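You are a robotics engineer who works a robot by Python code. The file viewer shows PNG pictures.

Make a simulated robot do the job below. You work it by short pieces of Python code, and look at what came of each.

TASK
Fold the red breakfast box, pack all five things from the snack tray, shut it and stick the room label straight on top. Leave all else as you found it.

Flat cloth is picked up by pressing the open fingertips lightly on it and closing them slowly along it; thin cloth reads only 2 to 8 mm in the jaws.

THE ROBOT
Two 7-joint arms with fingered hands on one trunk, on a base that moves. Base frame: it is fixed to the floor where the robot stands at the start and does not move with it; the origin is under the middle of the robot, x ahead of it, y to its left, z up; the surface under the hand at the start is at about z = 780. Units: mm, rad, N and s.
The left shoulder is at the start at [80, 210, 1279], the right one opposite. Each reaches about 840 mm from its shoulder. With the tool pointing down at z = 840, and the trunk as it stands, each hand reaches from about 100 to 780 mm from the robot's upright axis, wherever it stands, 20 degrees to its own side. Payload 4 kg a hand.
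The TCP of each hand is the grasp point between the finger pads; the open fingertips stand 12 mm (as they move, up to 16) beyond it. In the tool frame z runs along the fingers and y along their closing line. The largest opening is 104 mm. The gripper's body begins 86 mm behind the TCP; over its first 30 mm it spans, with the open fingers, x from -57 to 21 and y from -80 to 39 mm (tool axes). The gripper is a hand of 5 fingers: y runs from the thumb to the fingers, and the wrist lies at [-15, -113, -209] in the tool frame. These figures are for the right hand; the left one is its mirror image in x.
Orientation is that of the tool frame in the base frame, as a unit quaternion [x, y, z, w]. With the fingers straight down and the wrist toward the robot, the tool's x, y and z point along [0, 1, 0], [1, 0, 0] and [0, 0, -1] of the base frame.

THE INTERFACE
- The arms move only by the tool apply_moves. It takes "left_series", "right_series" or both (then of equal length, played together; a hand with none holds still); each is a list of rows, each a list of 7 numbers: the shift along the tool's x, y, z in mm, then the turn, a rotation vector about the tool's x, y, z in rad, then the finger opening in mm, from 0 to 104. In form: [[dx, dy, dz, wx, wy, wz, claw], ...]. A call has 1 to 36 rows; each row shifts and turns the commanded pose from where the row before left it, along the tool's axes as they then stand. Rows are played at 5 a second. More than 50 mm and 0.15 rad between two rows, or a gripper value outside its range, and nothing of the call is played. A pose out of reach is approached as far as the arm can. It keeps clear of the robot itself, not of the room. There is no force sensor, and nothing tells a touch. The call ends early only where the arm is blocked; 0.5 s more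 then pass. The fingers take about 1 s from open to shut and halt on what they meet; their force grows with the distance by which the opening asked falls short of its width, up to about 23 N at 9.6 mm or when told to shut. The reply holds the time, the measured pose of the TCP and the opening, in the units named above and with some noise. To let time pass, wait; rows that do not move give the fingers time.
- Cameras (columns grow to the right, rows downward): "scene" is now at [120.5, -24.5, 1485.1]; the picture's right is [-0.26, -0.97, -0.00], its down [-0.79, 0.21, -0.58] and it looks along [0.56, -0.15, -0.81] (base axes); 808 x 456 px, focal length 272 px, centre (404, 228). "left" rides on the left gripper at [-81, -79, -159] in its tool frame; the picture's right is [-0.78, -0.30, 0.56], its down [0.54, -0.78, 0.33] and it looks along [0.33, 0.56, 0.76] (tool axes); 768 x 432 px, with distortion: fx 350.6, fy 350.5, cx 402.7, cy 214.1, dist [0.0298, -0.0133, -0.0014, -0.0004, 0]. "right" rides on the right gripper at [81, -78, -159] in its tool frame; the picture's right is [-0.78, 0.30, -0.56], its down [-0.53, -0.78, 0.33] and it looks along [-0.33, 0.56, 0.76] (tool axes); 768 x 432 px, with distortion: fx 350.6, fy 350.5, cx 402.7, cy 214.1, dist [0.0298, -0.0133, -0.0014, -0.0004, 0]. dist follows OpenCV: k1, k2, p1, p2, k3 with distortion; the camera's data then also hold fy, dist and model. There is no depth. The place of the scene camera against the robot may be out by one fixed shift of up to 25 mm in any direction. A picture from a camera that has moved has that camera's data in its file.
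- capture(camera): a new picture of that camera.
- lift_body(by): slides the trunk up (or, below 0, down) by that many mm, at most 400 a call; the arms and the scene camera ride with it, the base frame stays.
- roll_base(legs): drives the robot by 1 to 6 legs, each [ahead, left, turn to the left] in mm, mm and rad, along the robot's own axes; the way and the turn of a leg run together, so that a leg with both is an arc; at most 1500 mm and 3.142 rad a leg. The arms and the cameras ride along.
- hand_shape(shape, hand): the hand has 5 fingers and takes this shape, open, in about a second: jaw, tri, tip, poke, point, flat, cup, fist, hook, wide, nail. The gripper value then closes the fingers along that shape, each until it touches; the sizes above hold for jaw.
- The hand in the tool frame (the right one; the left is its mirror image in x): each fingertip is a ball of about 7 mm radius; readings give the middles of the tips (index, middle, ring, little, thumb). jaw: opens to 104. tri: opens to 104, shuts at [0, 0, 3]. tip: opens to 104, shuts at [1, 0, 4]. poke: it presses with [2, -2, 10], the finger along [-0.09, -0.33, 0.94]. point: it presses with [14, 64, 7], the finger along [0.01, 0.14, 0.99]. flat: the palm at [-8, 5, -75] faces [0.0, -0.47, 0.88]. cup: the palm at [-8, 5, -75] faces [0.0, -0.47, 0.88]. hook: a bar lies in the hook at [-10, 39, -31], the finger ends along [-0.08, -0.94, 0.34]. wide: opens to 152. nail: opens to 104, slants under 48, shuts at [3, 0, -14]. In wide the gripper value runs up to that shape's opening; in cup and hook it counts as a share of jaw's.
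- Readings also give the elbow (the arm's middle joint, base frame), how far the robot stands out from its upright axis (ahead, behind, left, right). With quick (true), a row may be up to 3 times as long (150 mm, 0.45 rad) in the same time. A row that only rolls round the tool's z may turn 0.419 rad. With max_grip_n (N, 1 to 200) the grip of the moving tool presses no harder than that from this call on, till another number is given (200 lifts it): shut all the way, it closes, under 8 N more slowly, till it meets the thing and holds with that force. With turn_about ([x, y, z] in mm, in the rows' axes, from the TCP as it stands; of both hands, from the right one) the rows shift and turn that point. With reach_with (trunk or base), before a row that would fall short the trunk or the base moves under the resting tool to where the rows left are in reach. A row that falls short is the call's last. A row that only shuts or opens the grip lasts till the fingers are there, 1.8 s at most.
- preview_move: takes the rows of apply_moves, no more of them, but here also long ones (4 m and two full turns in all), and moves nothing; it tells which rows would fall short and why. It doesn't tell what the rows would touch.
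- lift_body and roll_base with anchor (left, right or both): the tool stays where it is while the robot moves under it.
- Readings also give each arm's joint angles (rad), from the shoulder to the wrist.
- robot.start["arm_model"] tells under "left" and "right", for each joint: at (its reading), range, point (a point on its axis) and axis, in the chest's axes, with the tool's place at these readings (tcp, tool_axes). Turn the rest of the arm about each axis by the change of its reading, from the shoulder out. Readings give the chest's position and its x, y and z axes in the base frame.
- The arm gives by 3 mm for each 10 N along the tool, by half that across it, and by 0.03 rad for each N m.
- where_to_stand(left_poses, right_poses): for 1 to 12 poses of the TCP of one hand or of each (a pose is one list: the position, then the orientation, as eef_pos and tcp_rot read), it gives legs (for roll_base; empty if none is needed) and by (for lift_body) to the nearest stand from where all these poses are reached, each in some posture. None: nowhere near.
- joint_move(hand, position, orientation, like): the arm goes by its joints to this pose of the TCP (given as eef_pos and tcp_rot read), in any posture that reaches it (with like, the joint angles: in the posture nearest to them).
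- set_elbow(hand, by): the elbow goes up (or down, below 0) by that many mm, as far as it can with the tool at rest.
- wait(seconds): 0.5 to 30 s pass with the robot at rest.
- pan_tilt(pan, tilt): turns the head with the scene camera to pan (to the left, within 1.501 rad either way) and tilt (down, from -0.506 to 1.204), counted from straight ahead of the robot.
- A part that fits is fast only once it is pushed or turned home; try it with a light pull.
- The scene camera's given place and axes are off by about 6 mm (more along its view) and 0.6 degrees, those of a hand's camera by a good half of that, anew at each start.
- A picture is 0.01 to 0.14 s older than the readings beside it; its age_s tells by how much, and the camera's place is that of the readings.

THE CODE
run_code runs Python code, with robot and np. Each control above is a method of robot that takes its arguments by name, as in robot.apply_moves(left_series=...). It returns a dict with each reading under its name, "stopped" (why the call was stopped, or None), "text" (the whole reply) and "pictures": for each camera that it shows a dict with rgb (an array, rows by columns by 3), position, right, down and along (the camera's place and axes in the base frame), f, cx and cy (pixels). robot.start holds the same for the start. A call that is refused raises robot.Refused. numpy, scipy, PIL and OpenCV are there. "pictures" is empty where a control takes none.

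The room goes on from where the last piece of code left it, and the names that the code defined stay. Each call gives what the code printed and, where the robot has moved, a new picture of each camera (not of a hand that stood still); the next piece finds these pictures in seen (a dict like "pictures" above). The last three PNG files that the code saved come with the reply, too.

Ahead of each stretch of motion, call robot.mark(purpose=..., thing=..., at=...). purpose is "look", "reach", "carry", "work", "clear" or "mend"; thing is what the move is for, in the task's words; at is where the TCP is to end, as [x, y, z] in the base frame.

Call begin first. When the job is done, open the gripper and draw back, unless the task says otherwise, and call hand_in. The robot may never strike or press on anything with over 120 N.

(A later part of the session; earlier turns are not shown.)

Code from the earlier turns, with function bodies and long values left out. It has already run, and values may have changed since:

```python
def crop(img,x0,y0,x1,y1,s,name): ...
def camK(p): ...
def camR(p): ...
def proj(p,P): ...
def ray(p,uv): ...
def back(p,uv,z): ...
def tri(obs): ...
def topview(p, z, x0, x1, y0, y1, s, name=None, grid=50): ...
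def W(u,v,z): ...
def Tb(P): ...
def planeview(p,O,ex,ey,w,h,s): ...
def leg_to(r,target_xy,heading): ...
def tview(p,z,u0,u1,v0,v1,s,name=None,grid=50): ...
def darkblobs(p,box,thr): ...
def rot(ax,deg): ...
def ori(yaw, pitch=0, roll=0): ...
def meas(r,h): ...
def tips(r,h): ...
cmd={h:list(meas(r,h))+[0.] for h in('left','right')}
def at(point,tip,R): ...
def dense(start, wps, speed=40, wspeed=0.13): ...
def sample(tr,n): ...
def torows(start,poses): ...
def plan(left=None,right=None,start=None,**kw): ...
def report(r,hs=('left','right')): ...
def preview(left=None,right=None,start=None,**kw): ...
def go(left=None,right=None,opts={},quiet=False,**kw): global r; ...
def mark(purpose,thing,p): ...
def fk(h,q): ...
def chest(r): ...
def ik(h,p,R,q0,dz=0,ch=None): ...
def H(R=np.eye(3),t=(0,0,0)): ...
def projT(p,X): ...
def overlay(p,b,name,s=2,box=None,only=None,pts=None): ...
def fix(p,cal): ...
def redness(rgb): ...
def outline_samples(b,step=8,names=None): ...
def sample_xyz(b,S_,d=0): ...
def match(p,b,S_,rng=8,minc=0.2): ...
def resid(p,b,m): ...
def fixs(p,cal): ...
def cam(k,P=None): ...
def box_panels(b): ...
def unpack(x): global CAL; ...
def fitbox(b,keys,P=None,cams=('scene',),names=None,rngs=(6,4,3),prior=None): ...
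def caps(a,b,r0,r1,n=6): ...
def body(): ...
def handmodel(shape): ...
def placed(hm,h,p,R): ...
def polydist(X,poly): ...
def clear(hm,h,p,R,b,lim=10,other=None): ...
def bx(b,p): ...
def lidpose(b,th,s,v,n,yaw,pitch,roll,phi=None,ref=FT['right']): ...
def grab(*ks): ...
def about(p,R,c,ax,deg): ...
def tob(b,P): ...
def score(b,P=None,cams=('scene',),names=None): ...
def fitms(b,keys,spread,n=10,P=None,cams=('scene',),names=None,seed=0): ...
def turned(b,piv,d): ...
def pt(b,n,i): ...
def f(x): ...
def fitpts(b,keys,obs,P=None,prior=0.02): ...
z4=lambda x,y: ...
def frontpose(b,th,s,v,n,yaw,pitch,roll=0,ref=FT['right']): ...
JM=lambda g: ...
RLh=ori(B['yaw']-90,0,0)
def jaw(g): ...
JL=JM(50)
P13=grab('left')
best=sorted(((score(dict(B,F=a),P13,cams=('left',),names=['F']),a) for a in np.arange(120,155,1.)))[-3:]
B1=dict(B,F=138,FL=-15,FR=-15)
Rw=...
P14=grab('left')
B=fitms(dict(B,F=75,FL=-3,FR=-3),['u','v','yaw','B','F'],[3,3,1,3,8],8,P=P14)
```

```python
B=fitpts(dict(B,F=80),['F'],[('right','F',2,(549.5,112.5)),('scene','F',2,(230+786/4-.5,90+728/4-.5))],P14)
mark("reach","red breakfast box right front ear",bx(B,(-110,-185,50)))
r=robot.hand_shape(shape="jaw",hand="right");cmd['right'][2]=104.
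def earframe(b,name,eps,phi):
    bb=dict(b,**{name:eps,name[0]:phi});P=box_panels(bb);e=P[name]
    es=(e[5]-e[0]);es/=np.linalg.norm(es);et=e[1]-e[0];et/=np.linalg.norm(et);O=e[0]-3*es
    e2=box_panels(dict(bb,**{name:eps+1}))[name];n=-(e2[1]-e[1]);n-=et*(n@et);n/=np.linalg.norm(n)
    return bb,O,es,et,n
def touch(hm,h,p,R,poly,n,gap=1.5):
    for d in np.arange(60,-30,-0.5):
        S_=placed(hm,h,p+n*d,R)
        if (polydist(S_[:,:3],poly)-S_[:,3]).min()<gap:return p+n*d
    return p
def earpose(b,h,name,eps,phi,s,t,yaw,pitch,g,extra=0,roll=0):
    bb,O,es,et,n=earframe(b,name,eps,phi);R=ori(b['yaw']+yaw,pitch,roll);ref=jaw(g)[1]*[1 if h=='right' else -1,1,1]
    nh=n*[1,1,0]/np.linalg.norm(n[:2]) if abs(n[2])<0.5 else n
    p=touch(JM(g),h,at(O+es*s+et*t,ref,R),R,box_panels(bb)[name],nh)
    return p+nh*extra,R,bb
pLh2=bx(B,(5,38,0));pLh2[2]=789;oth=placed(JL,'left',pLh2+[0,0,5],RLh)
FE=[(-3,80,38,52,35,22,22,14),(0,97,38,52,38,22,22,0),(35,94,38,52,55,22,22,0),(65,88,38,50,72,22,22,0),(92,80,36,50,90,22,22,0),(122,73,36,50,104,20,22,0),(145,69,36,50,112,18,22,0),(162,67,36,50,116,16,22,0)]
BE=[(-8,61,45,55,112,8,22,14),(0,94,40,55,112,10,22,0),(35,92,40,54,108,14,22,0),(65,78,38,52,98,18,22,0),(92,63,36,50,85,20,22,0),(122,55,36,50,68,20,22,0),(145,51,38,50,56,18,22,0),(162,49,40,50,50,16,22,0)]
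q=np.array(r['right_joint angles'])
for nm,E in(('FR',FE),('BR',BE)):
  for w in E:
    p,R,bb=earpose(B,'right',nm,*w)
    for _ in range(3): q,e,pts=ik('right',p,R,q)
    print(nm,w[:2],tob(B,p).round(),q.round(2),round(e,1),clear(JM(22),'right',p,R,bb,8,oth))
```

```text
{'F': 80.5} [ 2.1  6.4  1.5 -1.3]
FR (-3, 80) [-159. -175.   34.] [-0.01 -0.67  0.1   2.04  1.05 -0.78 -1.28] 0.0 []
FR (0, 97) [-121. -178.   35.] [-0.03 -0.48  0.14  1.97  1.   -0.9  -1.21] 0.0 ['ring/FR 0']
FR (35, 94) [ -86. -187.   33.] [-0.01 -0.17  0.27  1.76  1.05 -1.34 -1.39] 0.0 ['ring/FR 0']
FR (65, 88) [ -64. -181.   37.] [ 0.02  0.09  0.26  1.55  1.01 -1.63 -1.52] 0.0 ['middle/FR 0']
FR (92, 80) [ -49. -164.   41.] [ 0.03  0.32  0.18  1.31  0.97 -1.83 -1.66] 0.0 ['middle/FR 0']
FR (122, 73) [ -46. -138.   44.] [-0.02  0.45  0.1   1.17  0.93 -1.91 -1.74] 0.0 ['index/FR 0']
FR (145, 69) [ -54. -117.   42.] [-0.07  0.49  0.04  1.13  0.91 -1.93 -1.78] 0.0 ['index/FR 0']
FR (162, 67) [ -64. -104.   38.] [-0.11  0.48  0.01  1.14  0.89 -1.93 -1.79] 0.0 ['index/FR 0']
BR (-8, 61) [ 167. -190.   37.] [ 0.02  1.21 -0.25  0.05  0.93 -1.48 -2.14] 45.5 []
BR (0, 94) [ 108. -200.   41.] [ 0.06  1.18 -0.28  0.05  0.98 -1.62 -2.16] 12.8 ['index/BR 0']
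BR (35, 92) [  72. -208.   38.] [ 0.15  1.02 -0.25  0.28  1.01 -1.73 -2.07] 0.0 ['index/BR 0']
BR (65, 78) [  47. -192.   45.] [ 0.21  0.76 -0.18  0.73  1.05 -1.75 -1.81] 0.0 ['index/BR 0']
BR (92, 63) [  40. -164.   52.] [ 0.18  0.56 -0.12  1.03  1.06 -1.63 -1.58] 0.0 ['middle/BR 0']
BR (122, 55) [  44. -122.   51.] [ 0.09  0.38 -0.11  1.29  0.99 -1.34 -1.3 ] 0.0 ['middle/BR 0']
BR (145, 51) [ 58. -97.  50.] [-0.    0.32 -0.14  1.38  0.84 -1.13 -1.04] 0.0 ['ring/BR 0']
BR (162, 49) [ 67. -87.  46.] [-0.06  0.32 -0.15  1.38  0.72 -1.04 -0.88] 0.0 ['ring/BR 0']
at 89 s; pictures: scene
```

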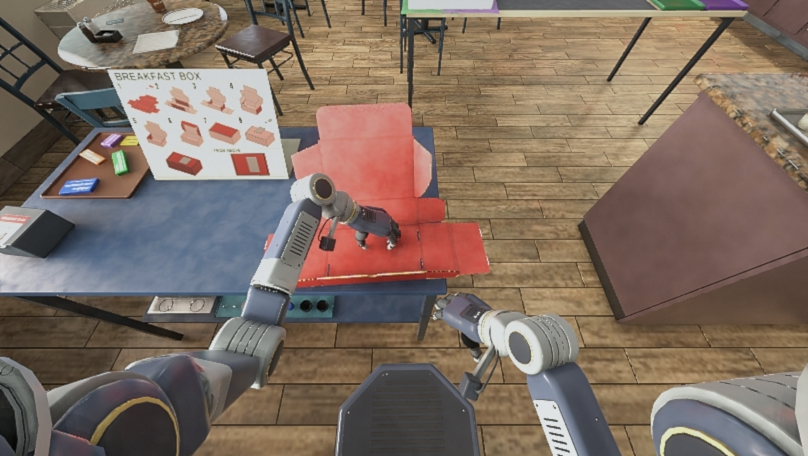

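```python
pl0=cmd['left'][0]
L=[(pl0+[0,2,17],RLh,50,10),(pLh2+[0,-3,15],RLh,50,22),(pLh2+[0,0,-1],RLh,50,8)]
p,R,bb=earpose(B,'right','FR',*FE[0])
Rw=[(p,R,22,25,6)]
ps=preview(L,Rw);bad=[clear(JM(g),'right',p,R,B,3) for p,R,g in ps['right']];print(bad)
if not any(bad):
    go(L,Rw)
    Rw=[(*earpose(B,'right','FR',*w)[:2],22,18) for w in FE[1:]]
    mark("work","red breakfast box right front ear",Rw[-1][0]);go(None,Rw);report(r,['left'])
```

```text
6 every row is in reach
left fingertips at the last pose, as now bent (base frame): [[405.0, -694.0, 784.0], [421.0, -699.0, 784.0], [436.0, -706.0, 788.0], [450.0, -713.0, 800.0], [429.0, -635.0, 785.0]]
right fingertips at the last pose, as now bent (base frame): [[254.0, -801.0, 837.0], [261.0, -817.0, 835.0], [265.0, -833.0, 839.0], [262.0, -851.0, 857.0], [152.0, -843.0, 792.0]]
[[], [], [], [], [], []]
rows 6
t 93.3 stopped None
left tcp [-41.  -66.8 794.4] err [ 1.5 -0.7  6.4] roterr [-0.2 -0.3  0.1] gap 50.9 q [0.426, 0.426, -0.536, 1.321, 0.855, -1.58, -1.393] elbow [-326.   79.  948.]
   tips [[-44.8, -98.7, 791.0], [-29.8, -100.3, 791.0], [-12.2, -98.4, 794.7], [3.5, -100.3, 807.0], [-42.1, -34.0, 791.6]]
   tool [[-5.2, 31.6, 3.5], [9.7, 33.9, 3.6], [27.4, 32.8, -0.1], [43.0, 35.4, -12.3], [0.3, -32.9, 2.7]]
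right tcp [-191.2 -289.6  816.5] err [ 0.8 -0.   1.3] roterr [-0.1  0.  -0. ] gap 22.1 q [-0.227, -0.693, 0.178, 2.049, 1.049, -0.654, -1.168] elbow [-622. -439. 1007.]
   tips [[-181.9, -274.1, 819.6], [-169.9, -286.8, 819.3], [-160.7, -299.7, 823.8], [-152.3, -313.7, 836.0], [-203.3, -298.6, 806.9]]
   tool [[6.2, 16.9, 3.4], [-11.2, 18.0, 4.2], [-27.0, 18.8, -0.3], [-43.2, 21.3, -12.4], [0.6, -17.6, 3.3]]
rows 14
t 96.6 stopped None
right tcp [-101.1 -213.9  821.5] err [ 0.2 -0.9  2.1] roterr [-0.1 -0.  -0.2] gap 22.3 q [-0.33, 0.492, 0.363, 1.161, 0.705, -2.012, -1.861] elbow [-303. -345.  955.]
   tips [[-114.6, -202.6, 821.7], [-100.6, -192.3, 822.4], [-86.6, -184.9, 826.9], [-72.1, -177.6, 839.3], [-91.9, -229.7, 813.0]]
   tool [[6.1, 15.9, 4.3], [-11.2, 18.0, 4.2], [-27.0, 18.8, -0.3], [-43.2, 21.3, -12.4], [-0.2, -19.9, 3.2]]
t 96.6 stopped None
left tcp [-40.6 -67.  794.9] err [ 1.9 -0.9  6.9] roterr [-0.3 -0.3  0.3] gap 50.1 q [0.426, 0.424, -0.536, 1.325, 0.857, -1.581, -1.391] elbow [-326.   79.  948.]
   tips [[-44.3, -98.8, 791.5], [-27.6, -98.3, 790.7], [-11.7, -98.5, 795.3], [3.9, -100.3, 807.6], [-41.8, -34.2, 792.0]]
   tool [[-5.2, 31.6, 3.5], [11.5, 31.8, 4.4], [27.4, 32.8, -0.1], [43.0, 35.4, -12.3], [0.3, -32.9, 2.7]]
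at 97 s; pictures: scene, right, left
```

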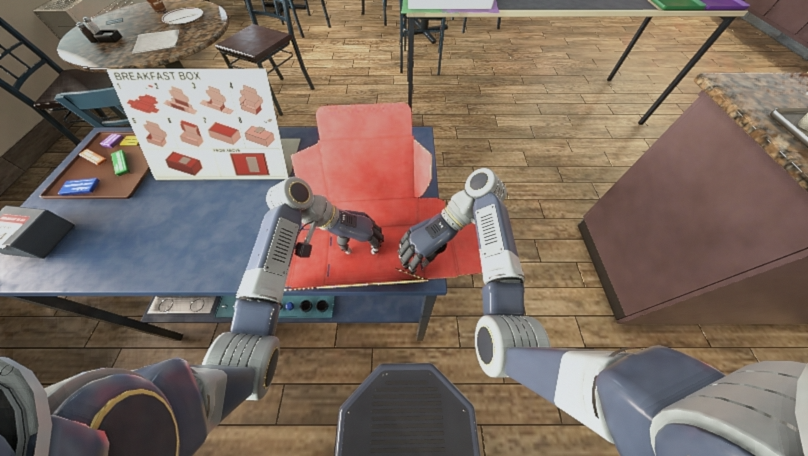

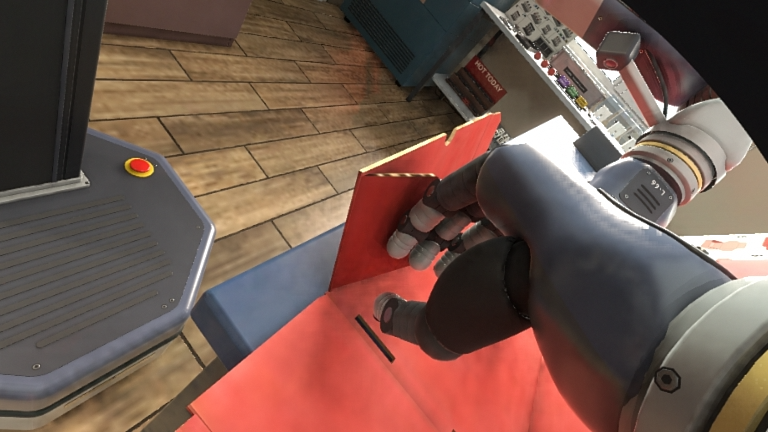

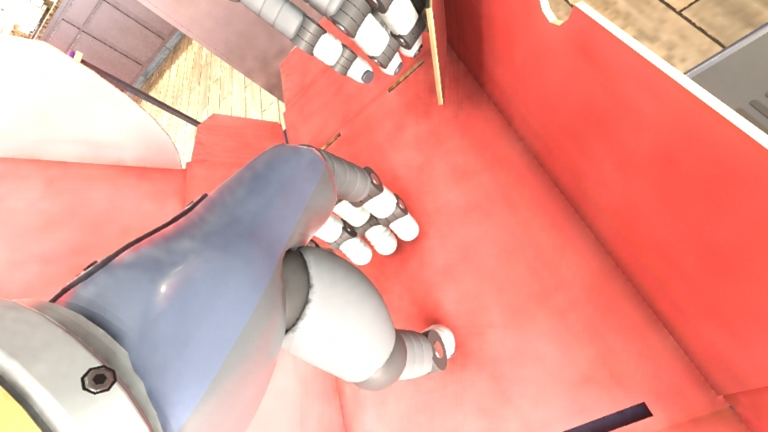

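```python
BE=[(-8,61,45,55,82,12,22,12),(0,94,40,55,90,12,22,0),(35,92,40,54,98,14,22,0),(65,78,38,52,96,18,22,0),(92,63,36,50,85,20,22,0),(122,55,36,50,68,20,22,0),(145,51,38,50,56,18,22,0),(162,49,40,50,50,16,22,0)]
Rw=[(*earpose(B,'right','FR',*w)[:2],22,25) for w in (FE[5],FE[4])]
R1=ori(B['yaw']+82,16);pB0,RB0,bb=earpose(B,'right','BR',*BE[0])
Rw+=[(bx(B,(10,-215,52)),R1,22,40),(bx(B,(110,-250,50)),R1,22,40),(pB0+rot('z',B['yaw'])@[4,-45,4],RB0,22,30),(pB0,RB0,22,20)]
print(tob(B,pB0))
ps=preview(None,Rw);print([clear(JM(g),'right',p,R,dict(B,FR=90),4) for p,R,g in ps['right']])
q=np.array(r['right_joint angles'])
for w in BE:
    p,R,bb=earpose(B,'right','BR',*w)
    for _ in range(3): q,e,pts=ik('right',p,R,q)
    print(w[:2],tob(B,p).round(),q.round(2),round(e,1),clear(JM(22),'right',p,R,dict(bb,FR=88),8,oth))
```

```text
[ 146.81336021 -186.95734667   35.84612467]
13 every row is in reach
right fingertips at the last pose, as now bent (base frame): [[496.0, -903.0, 818.0], [512.0, -909.0, 818.0], [527.0, -916.0, 822.0], [541.0, -923.0, 834.0], [487.0, -938.0, 811.0]]
[[], ['index/FR -8'], ['index/FR -9'], ['middle/FR 0'], [], [], [], [], [], [], [], [], []]
(-8, 61) [ 147. -187.   36.] [ 0.03  1.04  0.32  0.28  0.58 -1.43 -1.81] 0.0 []
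(0, 94) [  94. -197.   40.] [ 0.01  0.86  0.31  0.61  0.6  -1.68 -1.83] 0.0 ['index/BR 0']
(35, 92) [  69. -208.   38.] [ 0.05  0.86  0.28  0.58  0.6  -1.79 -1.95] 0.0 ['index/BR 0']
(65, 78) [  47. -193.   45.] [ 0.    0.75  0.34  0.77  0.67 -1.85 -1.88] 0.0 ['index/BR 0']
(92, 63) [  40. -164.   52.] [-0.11  0.59  0.41  1.03  0.76 -1.76 -1.68] 0.0 ['middle/BR 0']
(122, 55) [  44. -122.   51.] [-0.3   0.4   0.45  1.29  0.81 -1.46 -1.4 ] 0.0 ['middle/BR 0']
(145, 51) [ 58. -97.  50.] [-0.43  0.34  0.43  1.38  0.71 -1.22 -1.15] 0.0 ['ring/BR 0']
(162, 49) [ 67. -87.  46.] [-0.48  0.34  0.42  1.39  0.61 -1.12 -1.  ] 0.0 ['ring/BR 0']
at 97 s; pictures: scene
```

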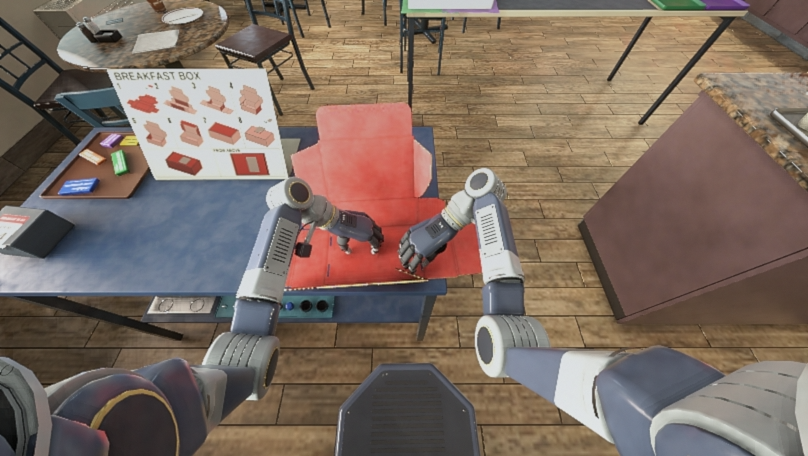

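```python
mark("reach","red breakfast box right back ear",Rw[-1][0]);go(None,Rw);
```

```text
rows 13
t 99.8 stopped None
right tcp [ 114.9 -279.6  817.7] err [0.6 1.4 0.6] roterr [ 0.  -0.2 -0.2] gap 22.3 q [0.009, 1.014, 0.405, 0.333, 0.506, -1.456, -1.803] elbow [-177. -389. 1055.]
   tips [[110.6, -260.0, 817.5], [127.5, -262.0, 817.4], [143.2, -263.3, 822.0], [159.3, -264.6, 834.4], [113.8, -298.3, 810.4]]
   tool [[5.8, 18.7, 4.2], [-11.2, 18.0, 4.2], [-27.0, 18.8, -0.3], [-43.2, 21.3, -12.4], [-0.2, -19.9, 3.2]]
at 100 s; pictures: scene, right
```

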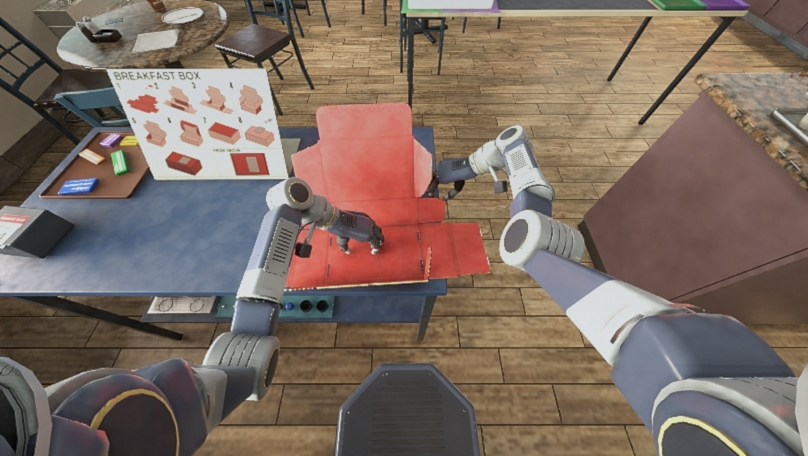

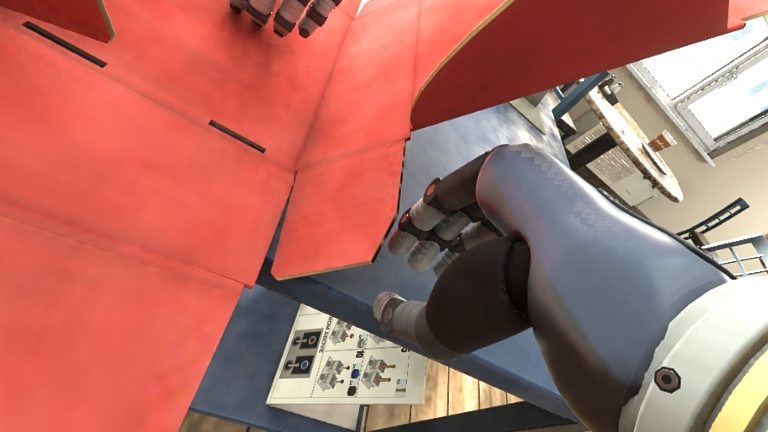

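```python
P15=grab('left');B['FR']=88
overlay(cam('left',P15),B,'a.png',2);overlay(cam('right',P15),B,'b.png',2);overlay(cam('scene',P15),B,'c.png',5,(270,130,540,310))
```

```text
at 100 s; pictures: a.png, b.png, c.png
```

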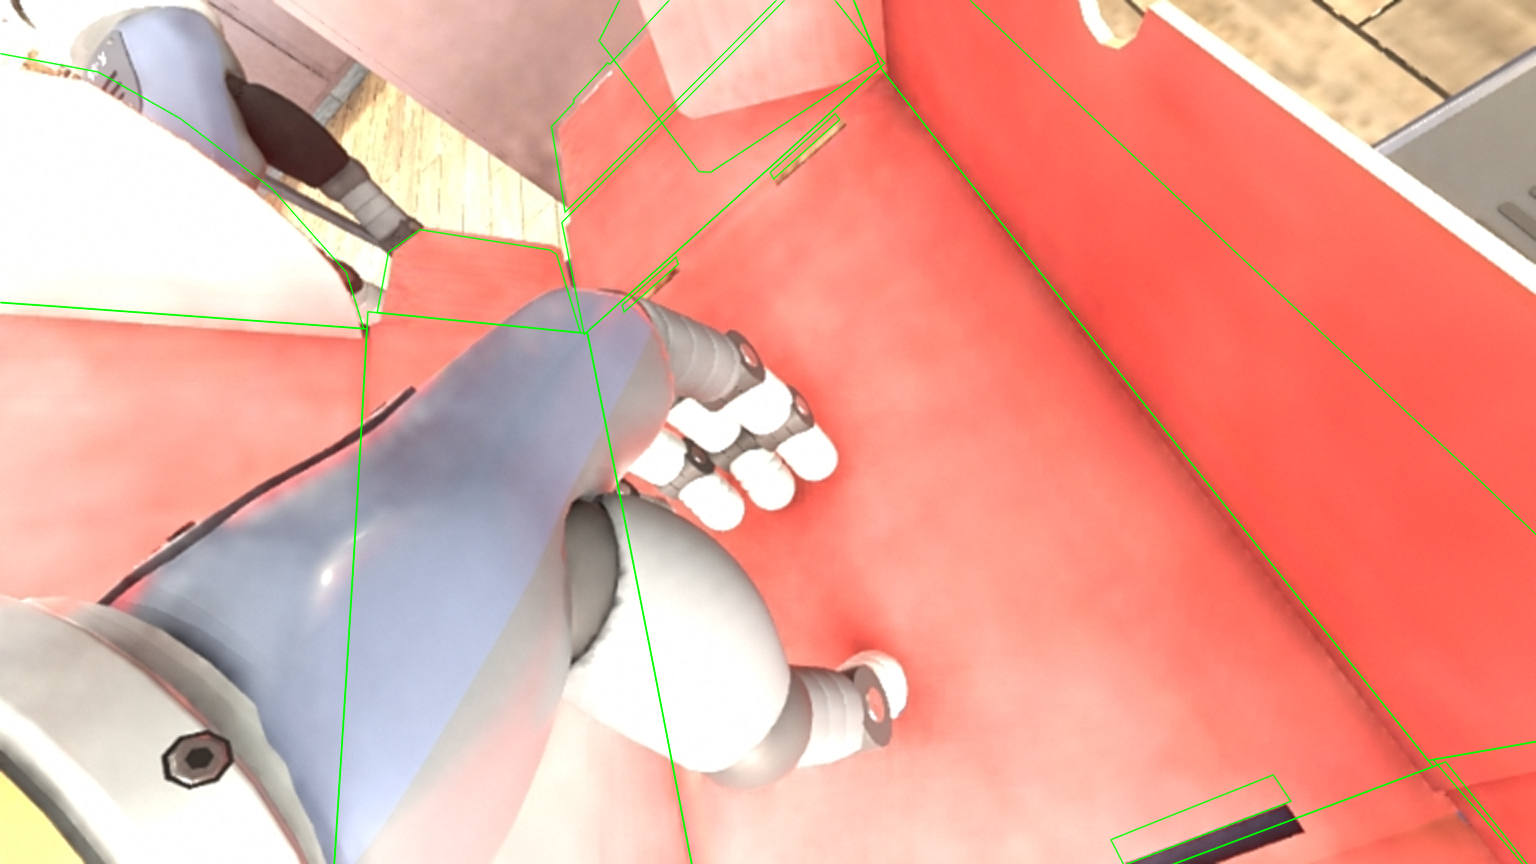

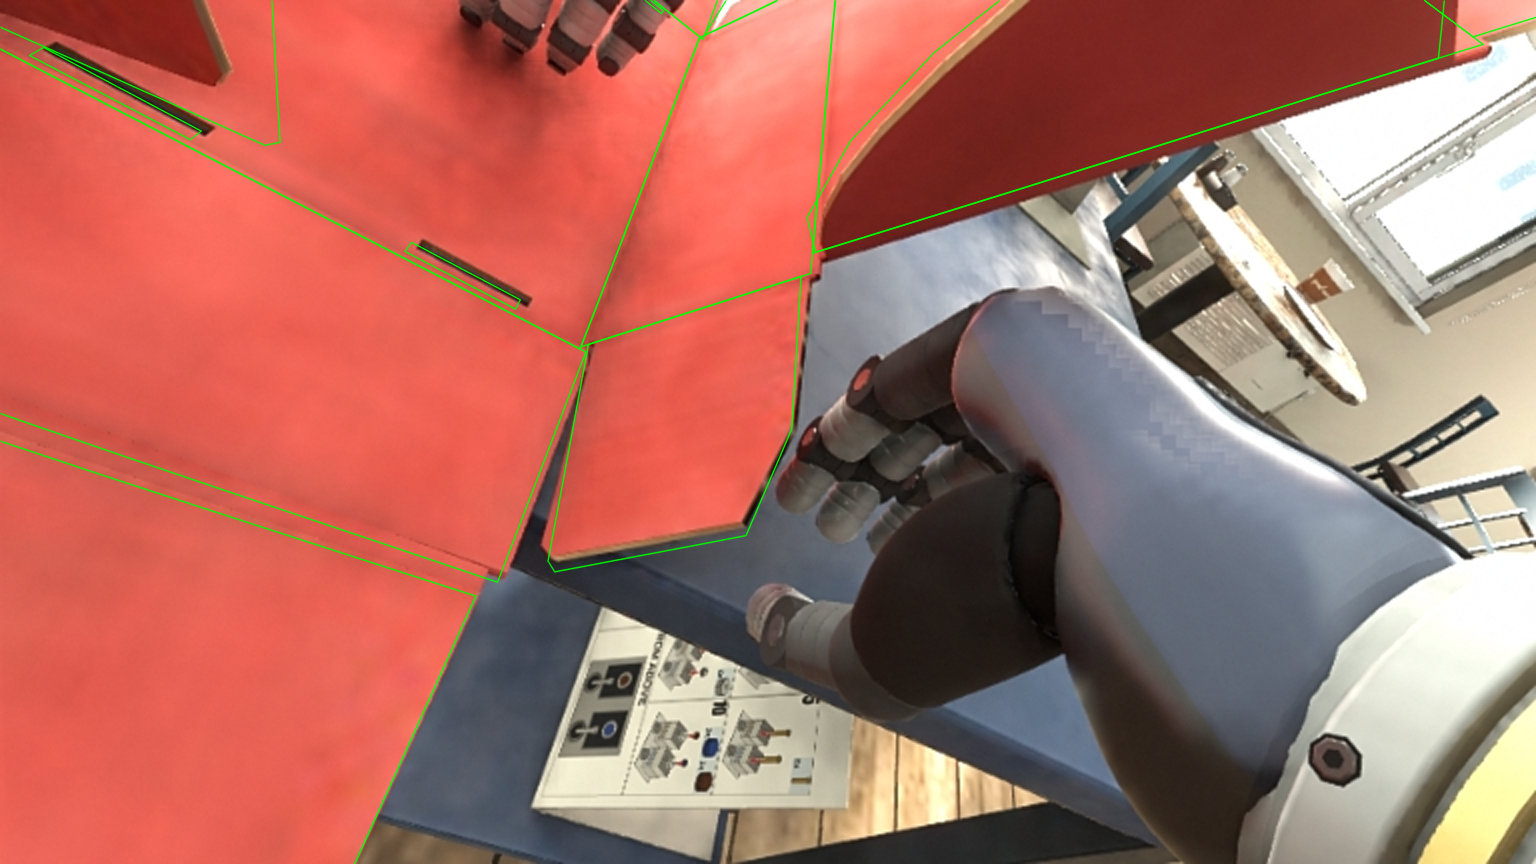

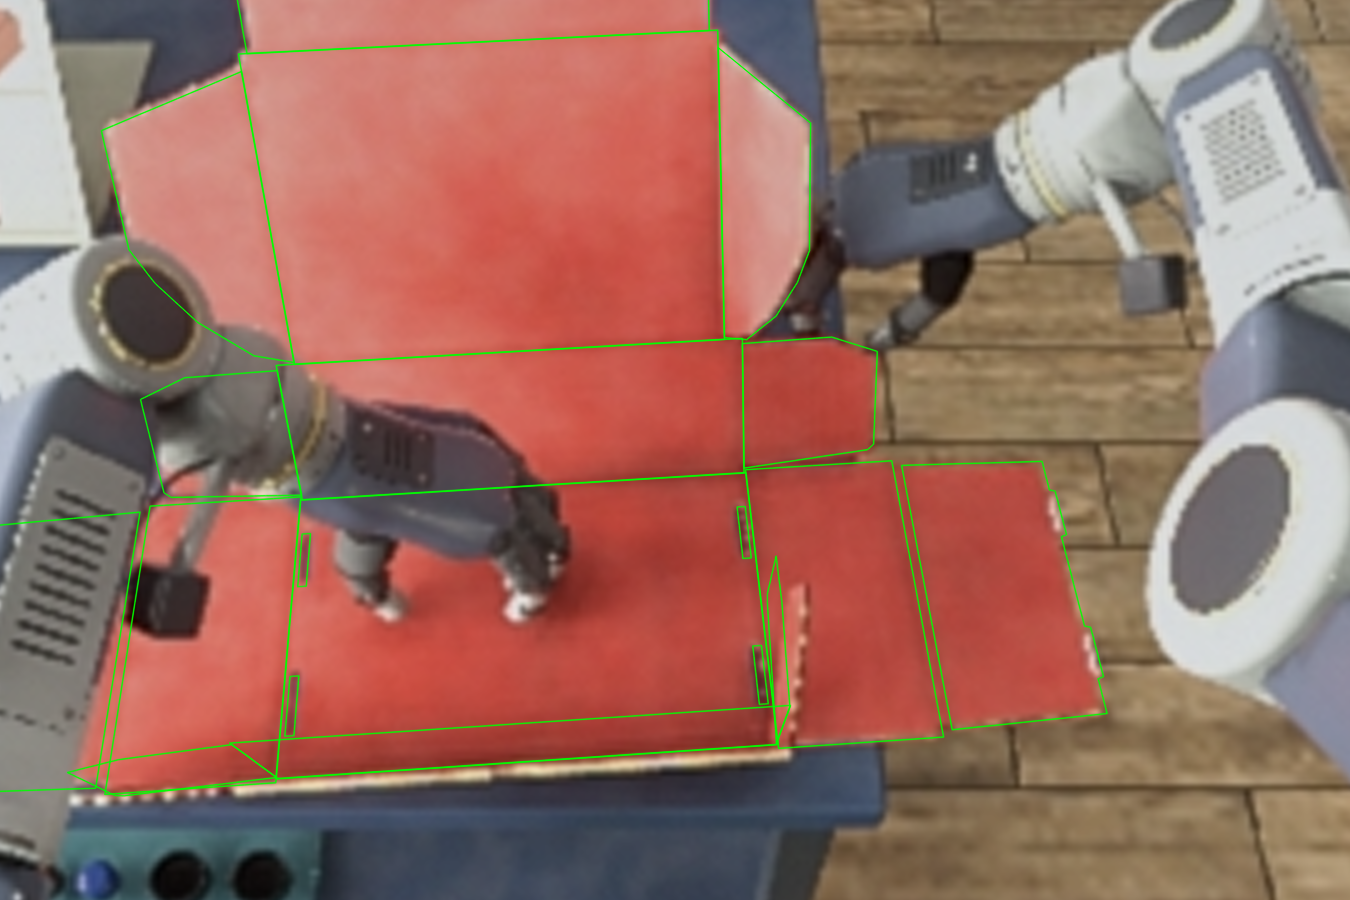

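```python
B.update(F=66,FR=77)
Rw=[(*earpose(B,'right','BR',*w)[:2],22,18) for w in BE[1:]]
mark("work","red breakfast box right back ear",Rw[-1][0]);go(None,Rw);
```

```text
rows 13
t 102.9 stopped None
right tcp [  27.7 -187.6  828.8] err [-0.6 -1.1  1.1] roterr [ 0.2  0.3 -0.2] gap 23.3 q [-0.606, 0.354, 0.588, 1.4, 0.571, -1.148, -1.033] elbow [-354. -334.  942.]
   tips [[34.4, -168.7, 829.9], [47.7, -179.3, 829.7], [59.8, -189.6, 832.7], [72.7, -199.5, 846.3], [17.0, -202.4, 820.2]]
   tool [[5.8, 18.7, 4.2], [-11.2, 18.0, 4.2], [-27.0, 17.8, 0.9], [-43.2, 21.3, -12.4], [-0.2, -19.9, 3.2]]
at 103 s; pictures: scene, right
```

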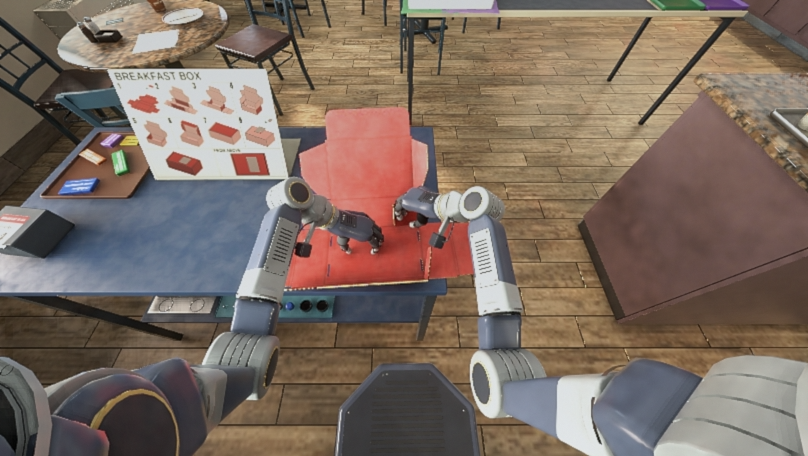

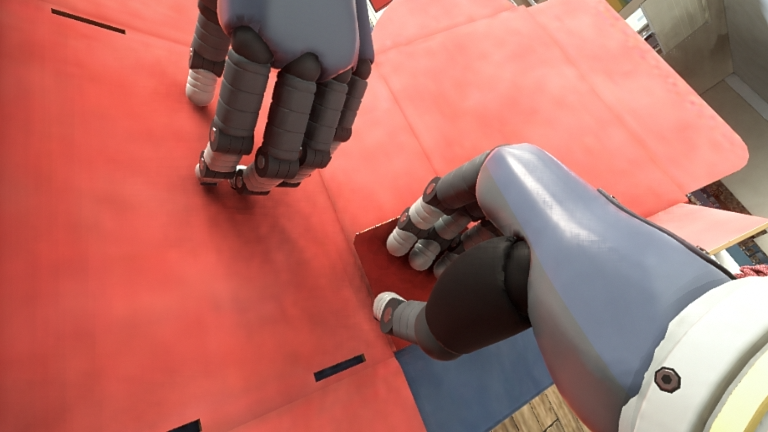

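```python
P16=grab('left')
B1=fitms(dict(B,B=40),['B','lid'],[5,3],6,P=P16,names=['lid','tuck','DL','BL'])
B1=fitpts(dict(B1,BR=140),['BR'],[('right','BR',2,(355,234))],P16)
overlay(cam('left',P16),B1,'a.png',2);overlay(cam('right',P16),B1,'b.png',2);overlay(cam('scene',P16),B1,'c.png',5,(270,100,540,310))
```

```text
{'B': 43.5, 'lid': -0.1} 34
{'BR': 161.6} [-2.7  3.9]
at 103 s; pictures: a.png, b.png, c.png
```

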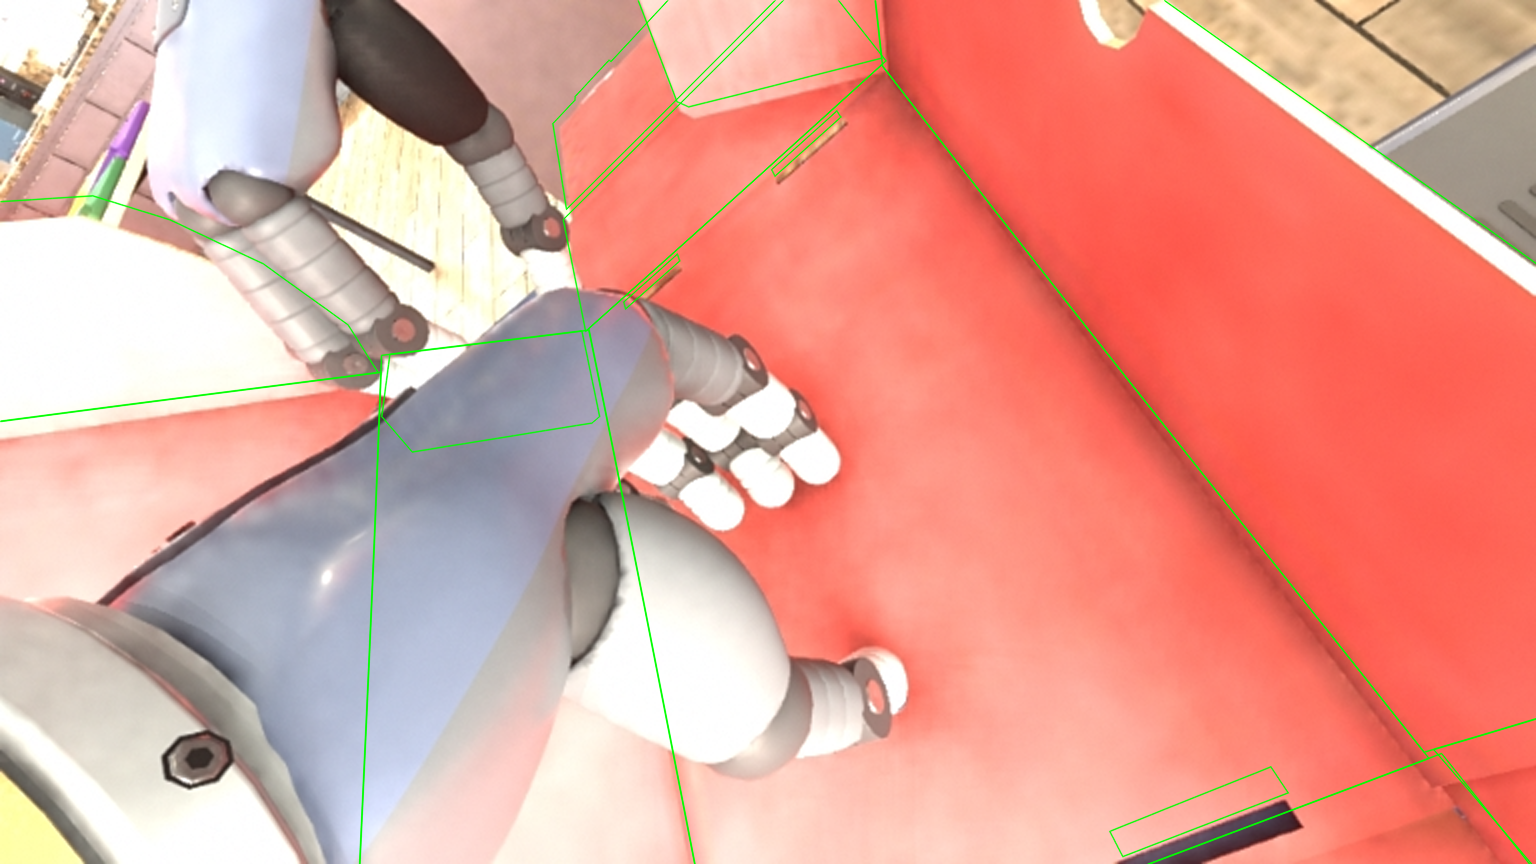

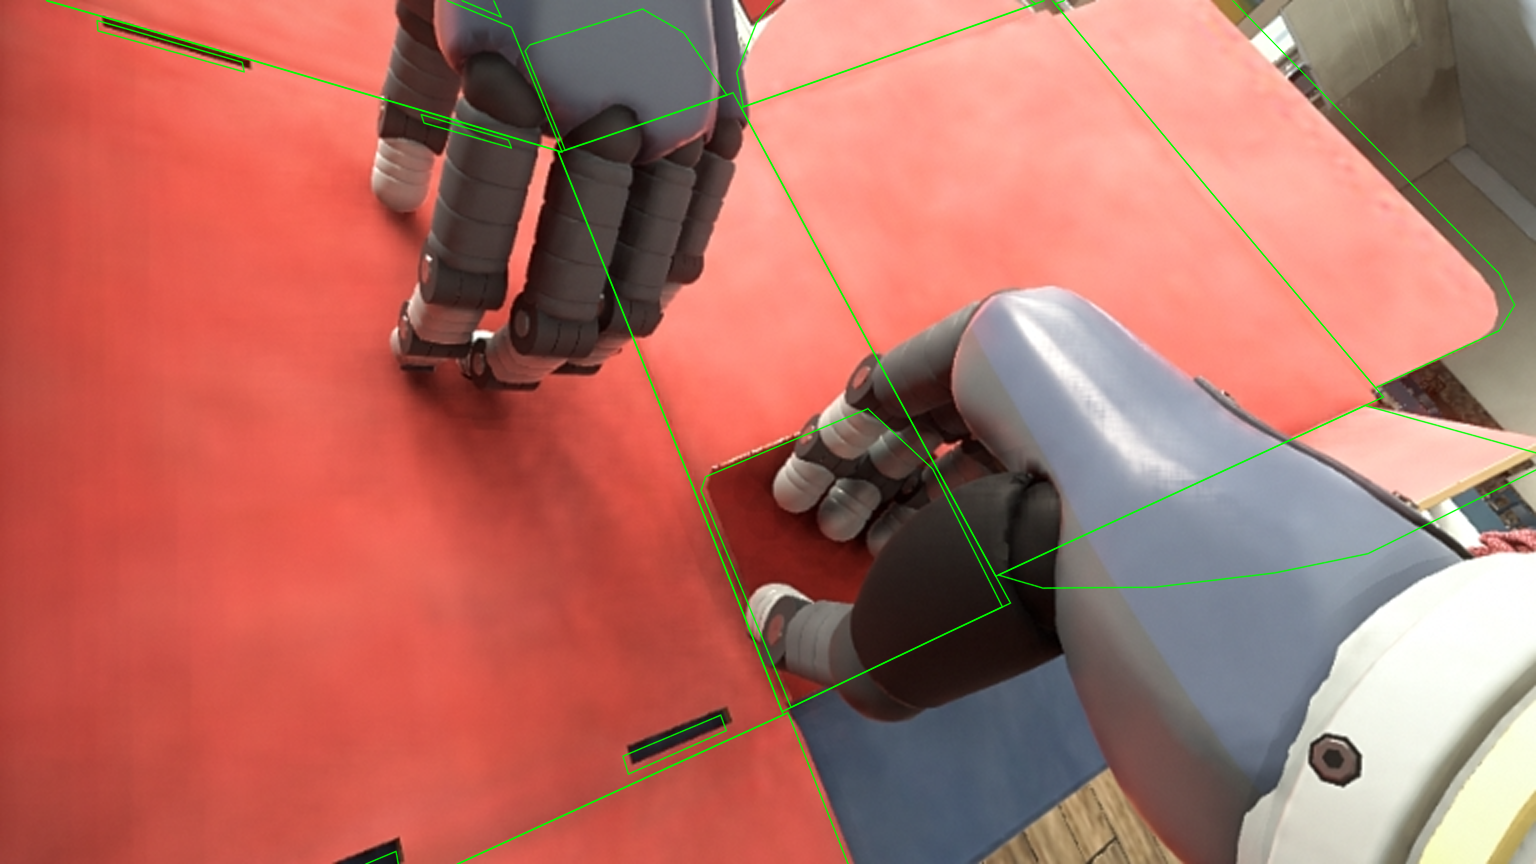

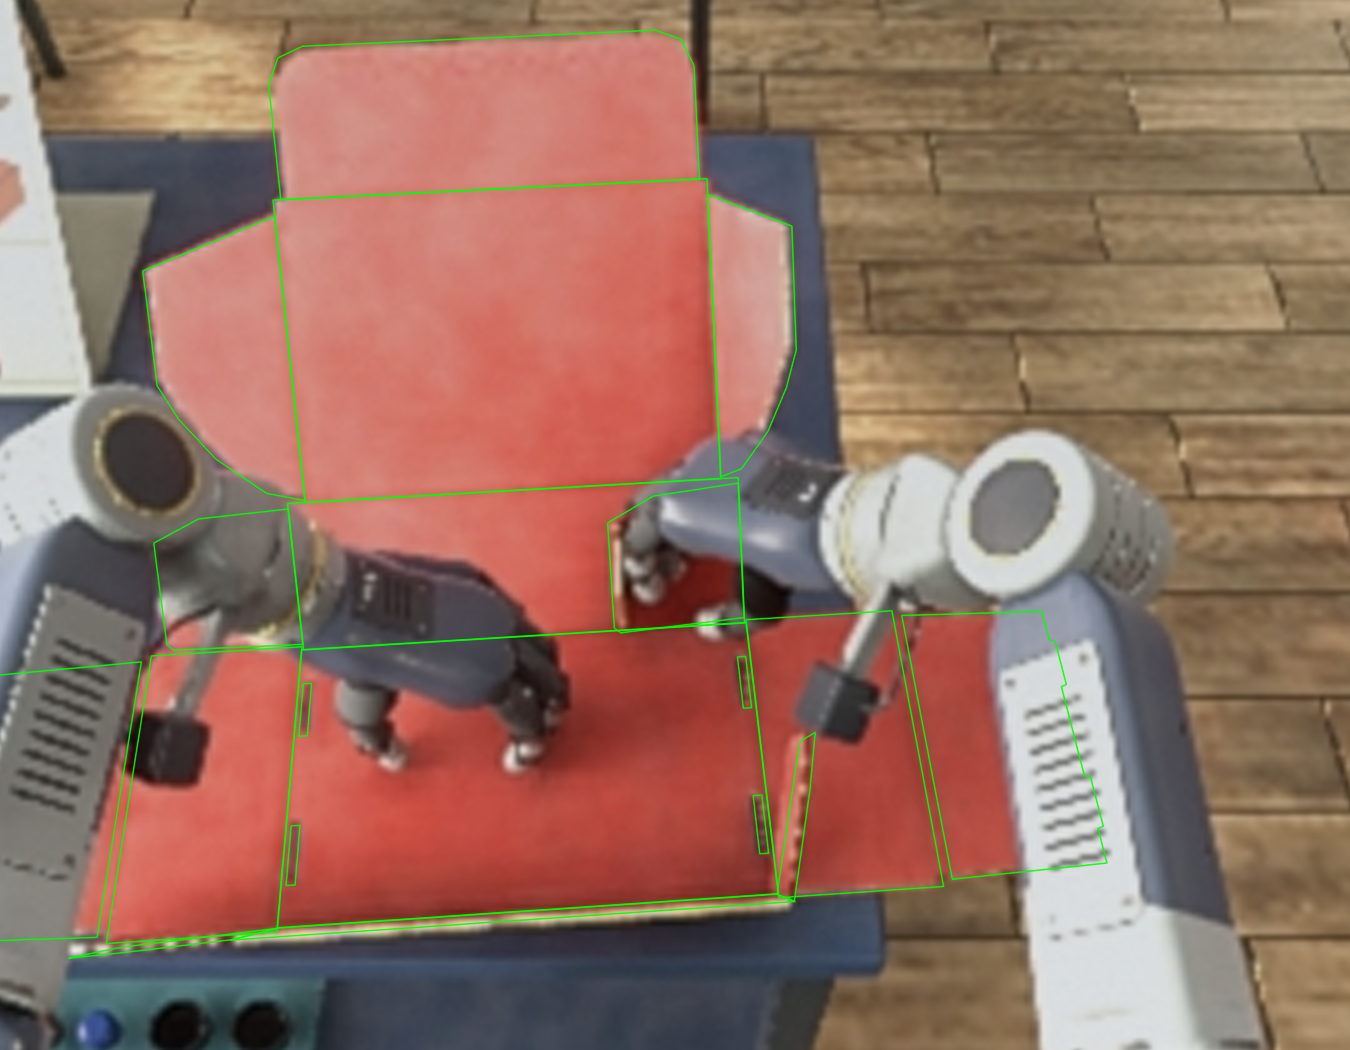

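```python
B.update(B=50,BR=78,lid=0)
def sideframe(b,sg,o,rho):
    # points in (lateral outward from the side crease, height)
    a=np.radians(o);h=83.4*np.array([np.cos(a),np.sin(a)]);c=a+np.radians(rho)/2;h2=h+5*np.array([np.cos(c),np.sin(c)]);d=a+np.radians(rho)
    return h,h2,np.array([np.cos(a),np.sin(a)]),np.array([np.cos(d),np.sin(d)])
def lat(b,sg,u,q2): return bx(b,(u,sg*(124.8+q2[0]),q2[1]))
def outn(e): return np.array([e[1],-e[0]])
def innerpose(b,h,o,rho,d,n,yaw,pitch,g,u=0):
    sg=-1 if h=='right' else 1;_,h2,_,e=sideframe(b,sg,o,rho);R=ori(b['yaw']+yaw,pitch);ref=jaw(g)[1]*[-sg,1,1]
    return at(lat(b,sg,u,h2+e*d+outn(e)*n),ref,R),R
def outerpose(b,h,o,s,n,yaw,pitch,g,u=0):
    sg=-1 if h=='right' else 1;_,_,e,_=sideframe(b,sg,o,0);R=ori(b['yaw']+yaw,pitch);ref=jaw(g)[1]*[-sg,1,1]
    return at(lat(b,sg,u,e*s+outn(e)*n),ref,R),R
RLh=ori(B['yaw']-90,0,0)
for g,u0,vf in((50,-8,-160),(50,0,-160),(50,-8,-168),(30,-8,-168),(70,-8,-165)):
    p=bx(B,(u0,vf+jaw(g)[1][1],13));print(g,u0,vf,[c for c in clear(JM(g),'left',p,RLh,dict(B,Ri=105),12) if 'TABLE' not in c])
pLo=bx(B,(-8,-165+jaw(50)[1][1],13));oth=placed(JL,'left',pLo,RLh);print(ik('left',pLo,RLh,np.array(r['left_joint angles']))[:2])
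IW=[(0,112,5,72,40),(0,66,32,72,42),(14,62,20,72,42),(32,62,13,74,42),(55,62,11,76,40),(80,62,10,78,36),(103,62,10,80,32),(125,60,10,82,25),(145,58,10,84,18),(162,56,10,85,12)]
q=np.array(r['right_joint angles'])
for w in IW:
    p,R=innerpose(B,'right',0,*w,104)
    for _ in range(3): q,e,pts=ik('right',p,R,q)
    print(w[:3],tob(B,p).round(),q.round(2),round(e,1),np.linalg.norm(pts[5]-pts[1]).round(),clear(JM(104),'right',p,R,dict(B,Ri=w[0]),8,oth if w[0]<110 else None))
```

```text
50 -8 -160 ['thumb/base 2', 'palm/FR 5', 'palm/BR 5', 'middle/R 1', 'ring/Ri 8']
50 0 -160 ['thumb/base 2', 'palm/BR -1', 'middle/R 1', 'ring/Ri 8']
50 -8 -168 ['thumb/base 2', 'palm/FR 8', 'palm/BR 7', 'middle/R 1', 'ring/Ri -0']
30 -8 -168 ['thumb/base 2', 'palm/FR 9', 'palm/BR 11', 'middle/R 1', 'ring/Ri -4']
70 -8 -165 ['thumb/base 2', 'palm/FR 5', 'palm/BR 3', 'middle/R 1', 'middle/Ri 8']
(array([ 1.19873128e-03,  5.26030942e-01, -5.99891521e-01,  1.20160892e+00,
        8.25019114e-01, -1.27879854e+00, -1.01138965e+00]), np.float64(0.004345126466424401))
(0, 112, 5) [ -25. -367.  -40.] [ 0.71  0.82  0.55  0.05  0.55 -1.77 -2.39] 2.3 599.0 []
(0, 66, 32) [ -25. -320.  -69.] [ 0.63  0.74  0.57  0.05  0.59 -1.7  -2.43] 4.4 599.0 ['index/Ri -6']
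(14, 62, 20) [ -25. -319.  -40.] [ 0.51  0.65  0.61  0.33  0.66 -1.84 -2.31] 0.0 585.0 ['index/Ri -7']
(32, 62, 13) [ -23. -314.  -13.] [ 0.42  0.62  0.64  0.51  0.71 -1.94 -2.21] 0.0 570.0 ['index/Ri -7']
(55, 62, 11) [ -22. -301.   12.] [ 0.32  0.56  0.6   0.72  0.8  -1.99 -2.08] 0.0 547.0 ['index/Ri -1']
(80, 62, 10) [ -21. -279.   31.] [ 0.23  0.5   0.55  0.92  0.88 -1.99 -1.95] 0.0 520.0 ['index/Ri -1', 'index/OTHER 31']
(103, 62, 10) [ -20. -257.   39.] [ 0.13  0.47  0.53  1.04  0.88 -1.96 -1.87] 0.0 501.0 ['index/Ri -0', 'index/OTHER 12']
(125, 60, 10) [ -19. -237.   38.] [ 0.05  0.44  0.48  1.14  0.83 -1.92 -1.8 ] 0.0 483.0 ['index/Ri 1']
(145, 58, 10) [ -17. -224.   32.] [-0.01  0.43  0.43  1.2   0.76 -1.87 -1.76] 0.0 472.0 ['index/Ri 2']
(162, 56, 10) [ -16. -216.   23.] [-0.05  0.42  0.39  1.24  0.69 -1.83 -1.72] 0.0 466.0 ['middle/Ri 2']
at 103 s; pictures: none, as the robot has not moved
```

```python
IW[0]=(0,118,5,58,42);IW[1]=(0,66,36,58,42);IW[2]=(14,62,22,62,42);IW[3]=(32,62,14,66,42);IW[4]=(55,62,11,72,40)
Rw=[(*earpose(B,'right','BR',*w)[:2],22,25) for w in ((125,47,38,50,66,20,22,0),(92,50,38,50,80,20,22,2))]
R1=ori(B['yaw']+68,28)
Rw+=[(bx(B,(25,-270,70)),R1,40,40),(innerpose(B,'right',0,0,125,-45,60,38,104)[0],ori(B['yaw']+60,38),104,40),(*innerpose(B,'right',0,*IW[0],104),104,30)]
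pl0=cmd['left'][0]
L=[(pl0,RLh,50,10,3),(pl0+[0,-5,75],RLh,50,30),(pLo+[0,75,118],RLh,50,35),(pLo+[0,0,105],RLh,50,30)]
ps=preview(L,Rw)
bad=[clear(JM(g),'right',p,R,dict(B,BR=90),3,placed(JL,'left',pl,Rl)) +clear(JL,'left',pl,Rl,B,0) for (p,R,g),(pl,Rl,_) in zip(ps['right'],ps['left'])];print(bad)
```

```text
13 every row is in reach
left fingertips at the last pose, as now bent (base frame): [[346.0, -855.0, 895.0], [362.0, -862.0, 896.0], [377.0, -866.0, 900.0], [392.0, -872.0, 912.0], [369.0, -796.0, 897.0]]
right fingertips at the last pose, as now bent (base frame): [[279.0, -1027.0, 750.0], [291.0, -1040.0, 750.0], [300.0, -1053.0, 752.0], [306.0, -1070.0, 764.0], [262.0, -1051.0, 726.0]]
[['thumb/BR -9', 'middle/base -5', 'middle/TABLE -3'], ['thumb/BR -7', 'middle/base -5', 'middle/TABLE -3'], ['little/BR -4', 'middle/base -5', 'middle/TABLE -3'], ['middle/BR -9', 'middle/base -2'], [], [], [], [], [], [], [], [], []]
at 103 s; pictures: scene
```

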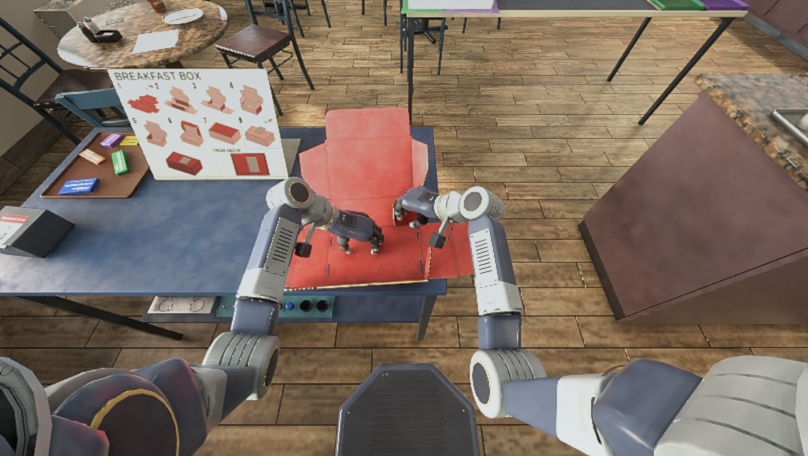

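```python
mark("reach","red breakfast box right inner wall",Rw[-1][0]);go(L,Rw);
```

```text
rows 13
t 106.2 stopped None
left tcp [ -43.4 -237.9  900.1] err [ 0.4 -0.2  0.8] roterr [-0.1 -0.2 -0.1] gap 49.1 q [0.023, 0.644, -0.602, 1.435, 0.855, -1.515, -0.794] elbow [-255.   42.  976.]
   tips [[-47.0, -270.4, 896.1], [-30.3, -268.4, 896.2], [-13.9, -268.8, 900.4], [1.8, -270.3, 912.6], [-45.4, -206.1, 897.7]]
   tool [[-5.7, 32.2, 4.0], [11.1, 31.3, 4.0], [27.4, 32.8, -0.1], [43.0, 35.4, -12.3], [0.1, -31.9, 2.4]]
right tcp [ -54.5 -471.5  740.9] err [-0.5 -0.8  1.1] roterr [ 0.1  0.1 -0. ] gap 103.1 q [0.532, 0.534, 0.733, 0.567, 0.735, -1.857, -2.229] elbow [-292. -450.  961.]
   tips [[-39.0, -430.4, 777.6], [-23.3, -435.7, 776.9], [-9.9, -445.4, 780.5], [-3.6, -465.9, 789.4], [-74.9, -509.1, 699.2]]
   tool [[5.8, 56.9, 1.9], [-10.5, 58.5, 4.2], [-26.9, 59.2, 0.0], [-42.1, 54.0, -16.7], [0.2, -59.7, 2.3]]
at 106 s; pictures: scene, right, left
```

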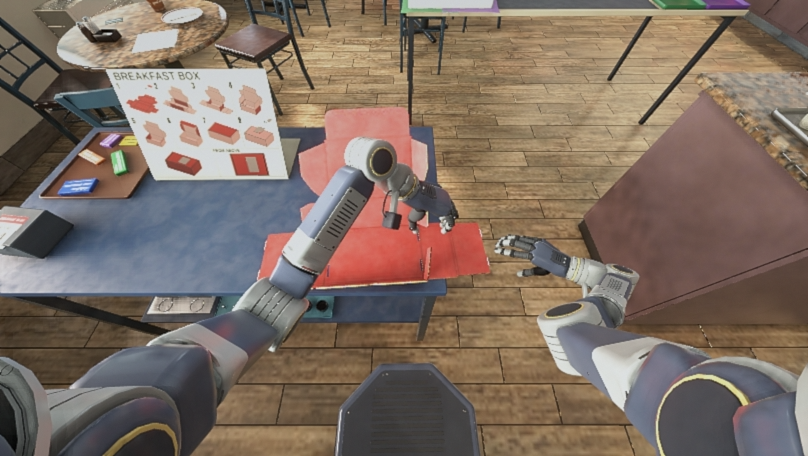

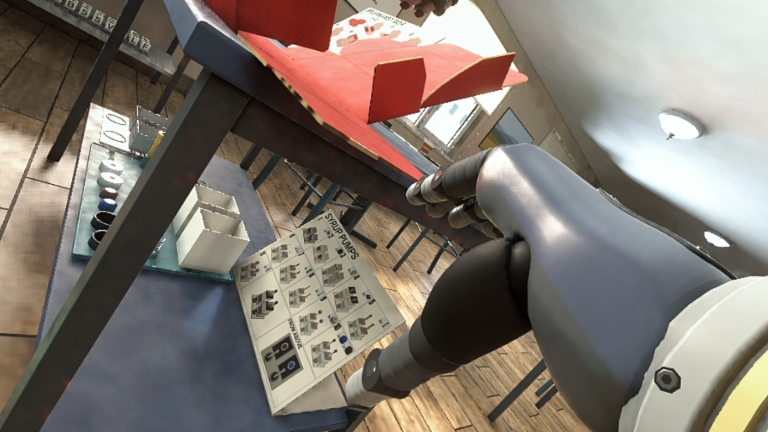

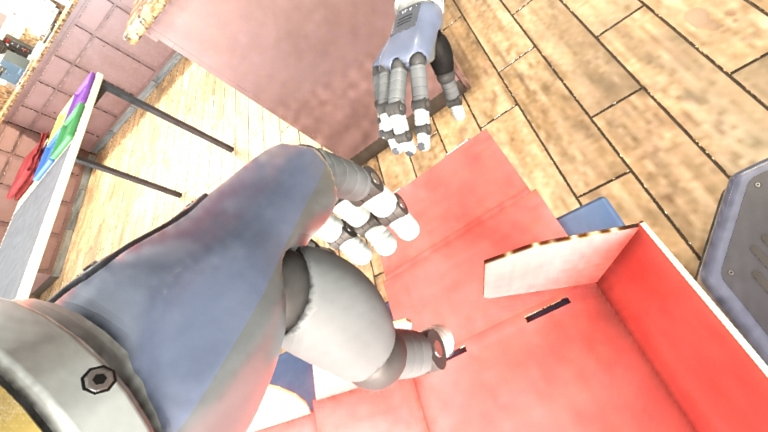

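```python
P17=dict(seen)
B=fitms(B,['u','v','yaw','B'],[2,2,1,5],6,P=P17,names=['lid','tuck','DL','BL','L','Li','R','Ri'])
overlay(cam('left',P17),B,'a.png',2);overlay(cam('right',P17),B,'b.png',2);overlay(cam('scene',P17),B,'c.png',5,(270,100,540,310))
```

```text
{'u': -43.7, 'v': -102.5, 'yaw': 3.5, 'B': 42.7} 100
at 106 s; pictures: a.png, b.png, c.png
```

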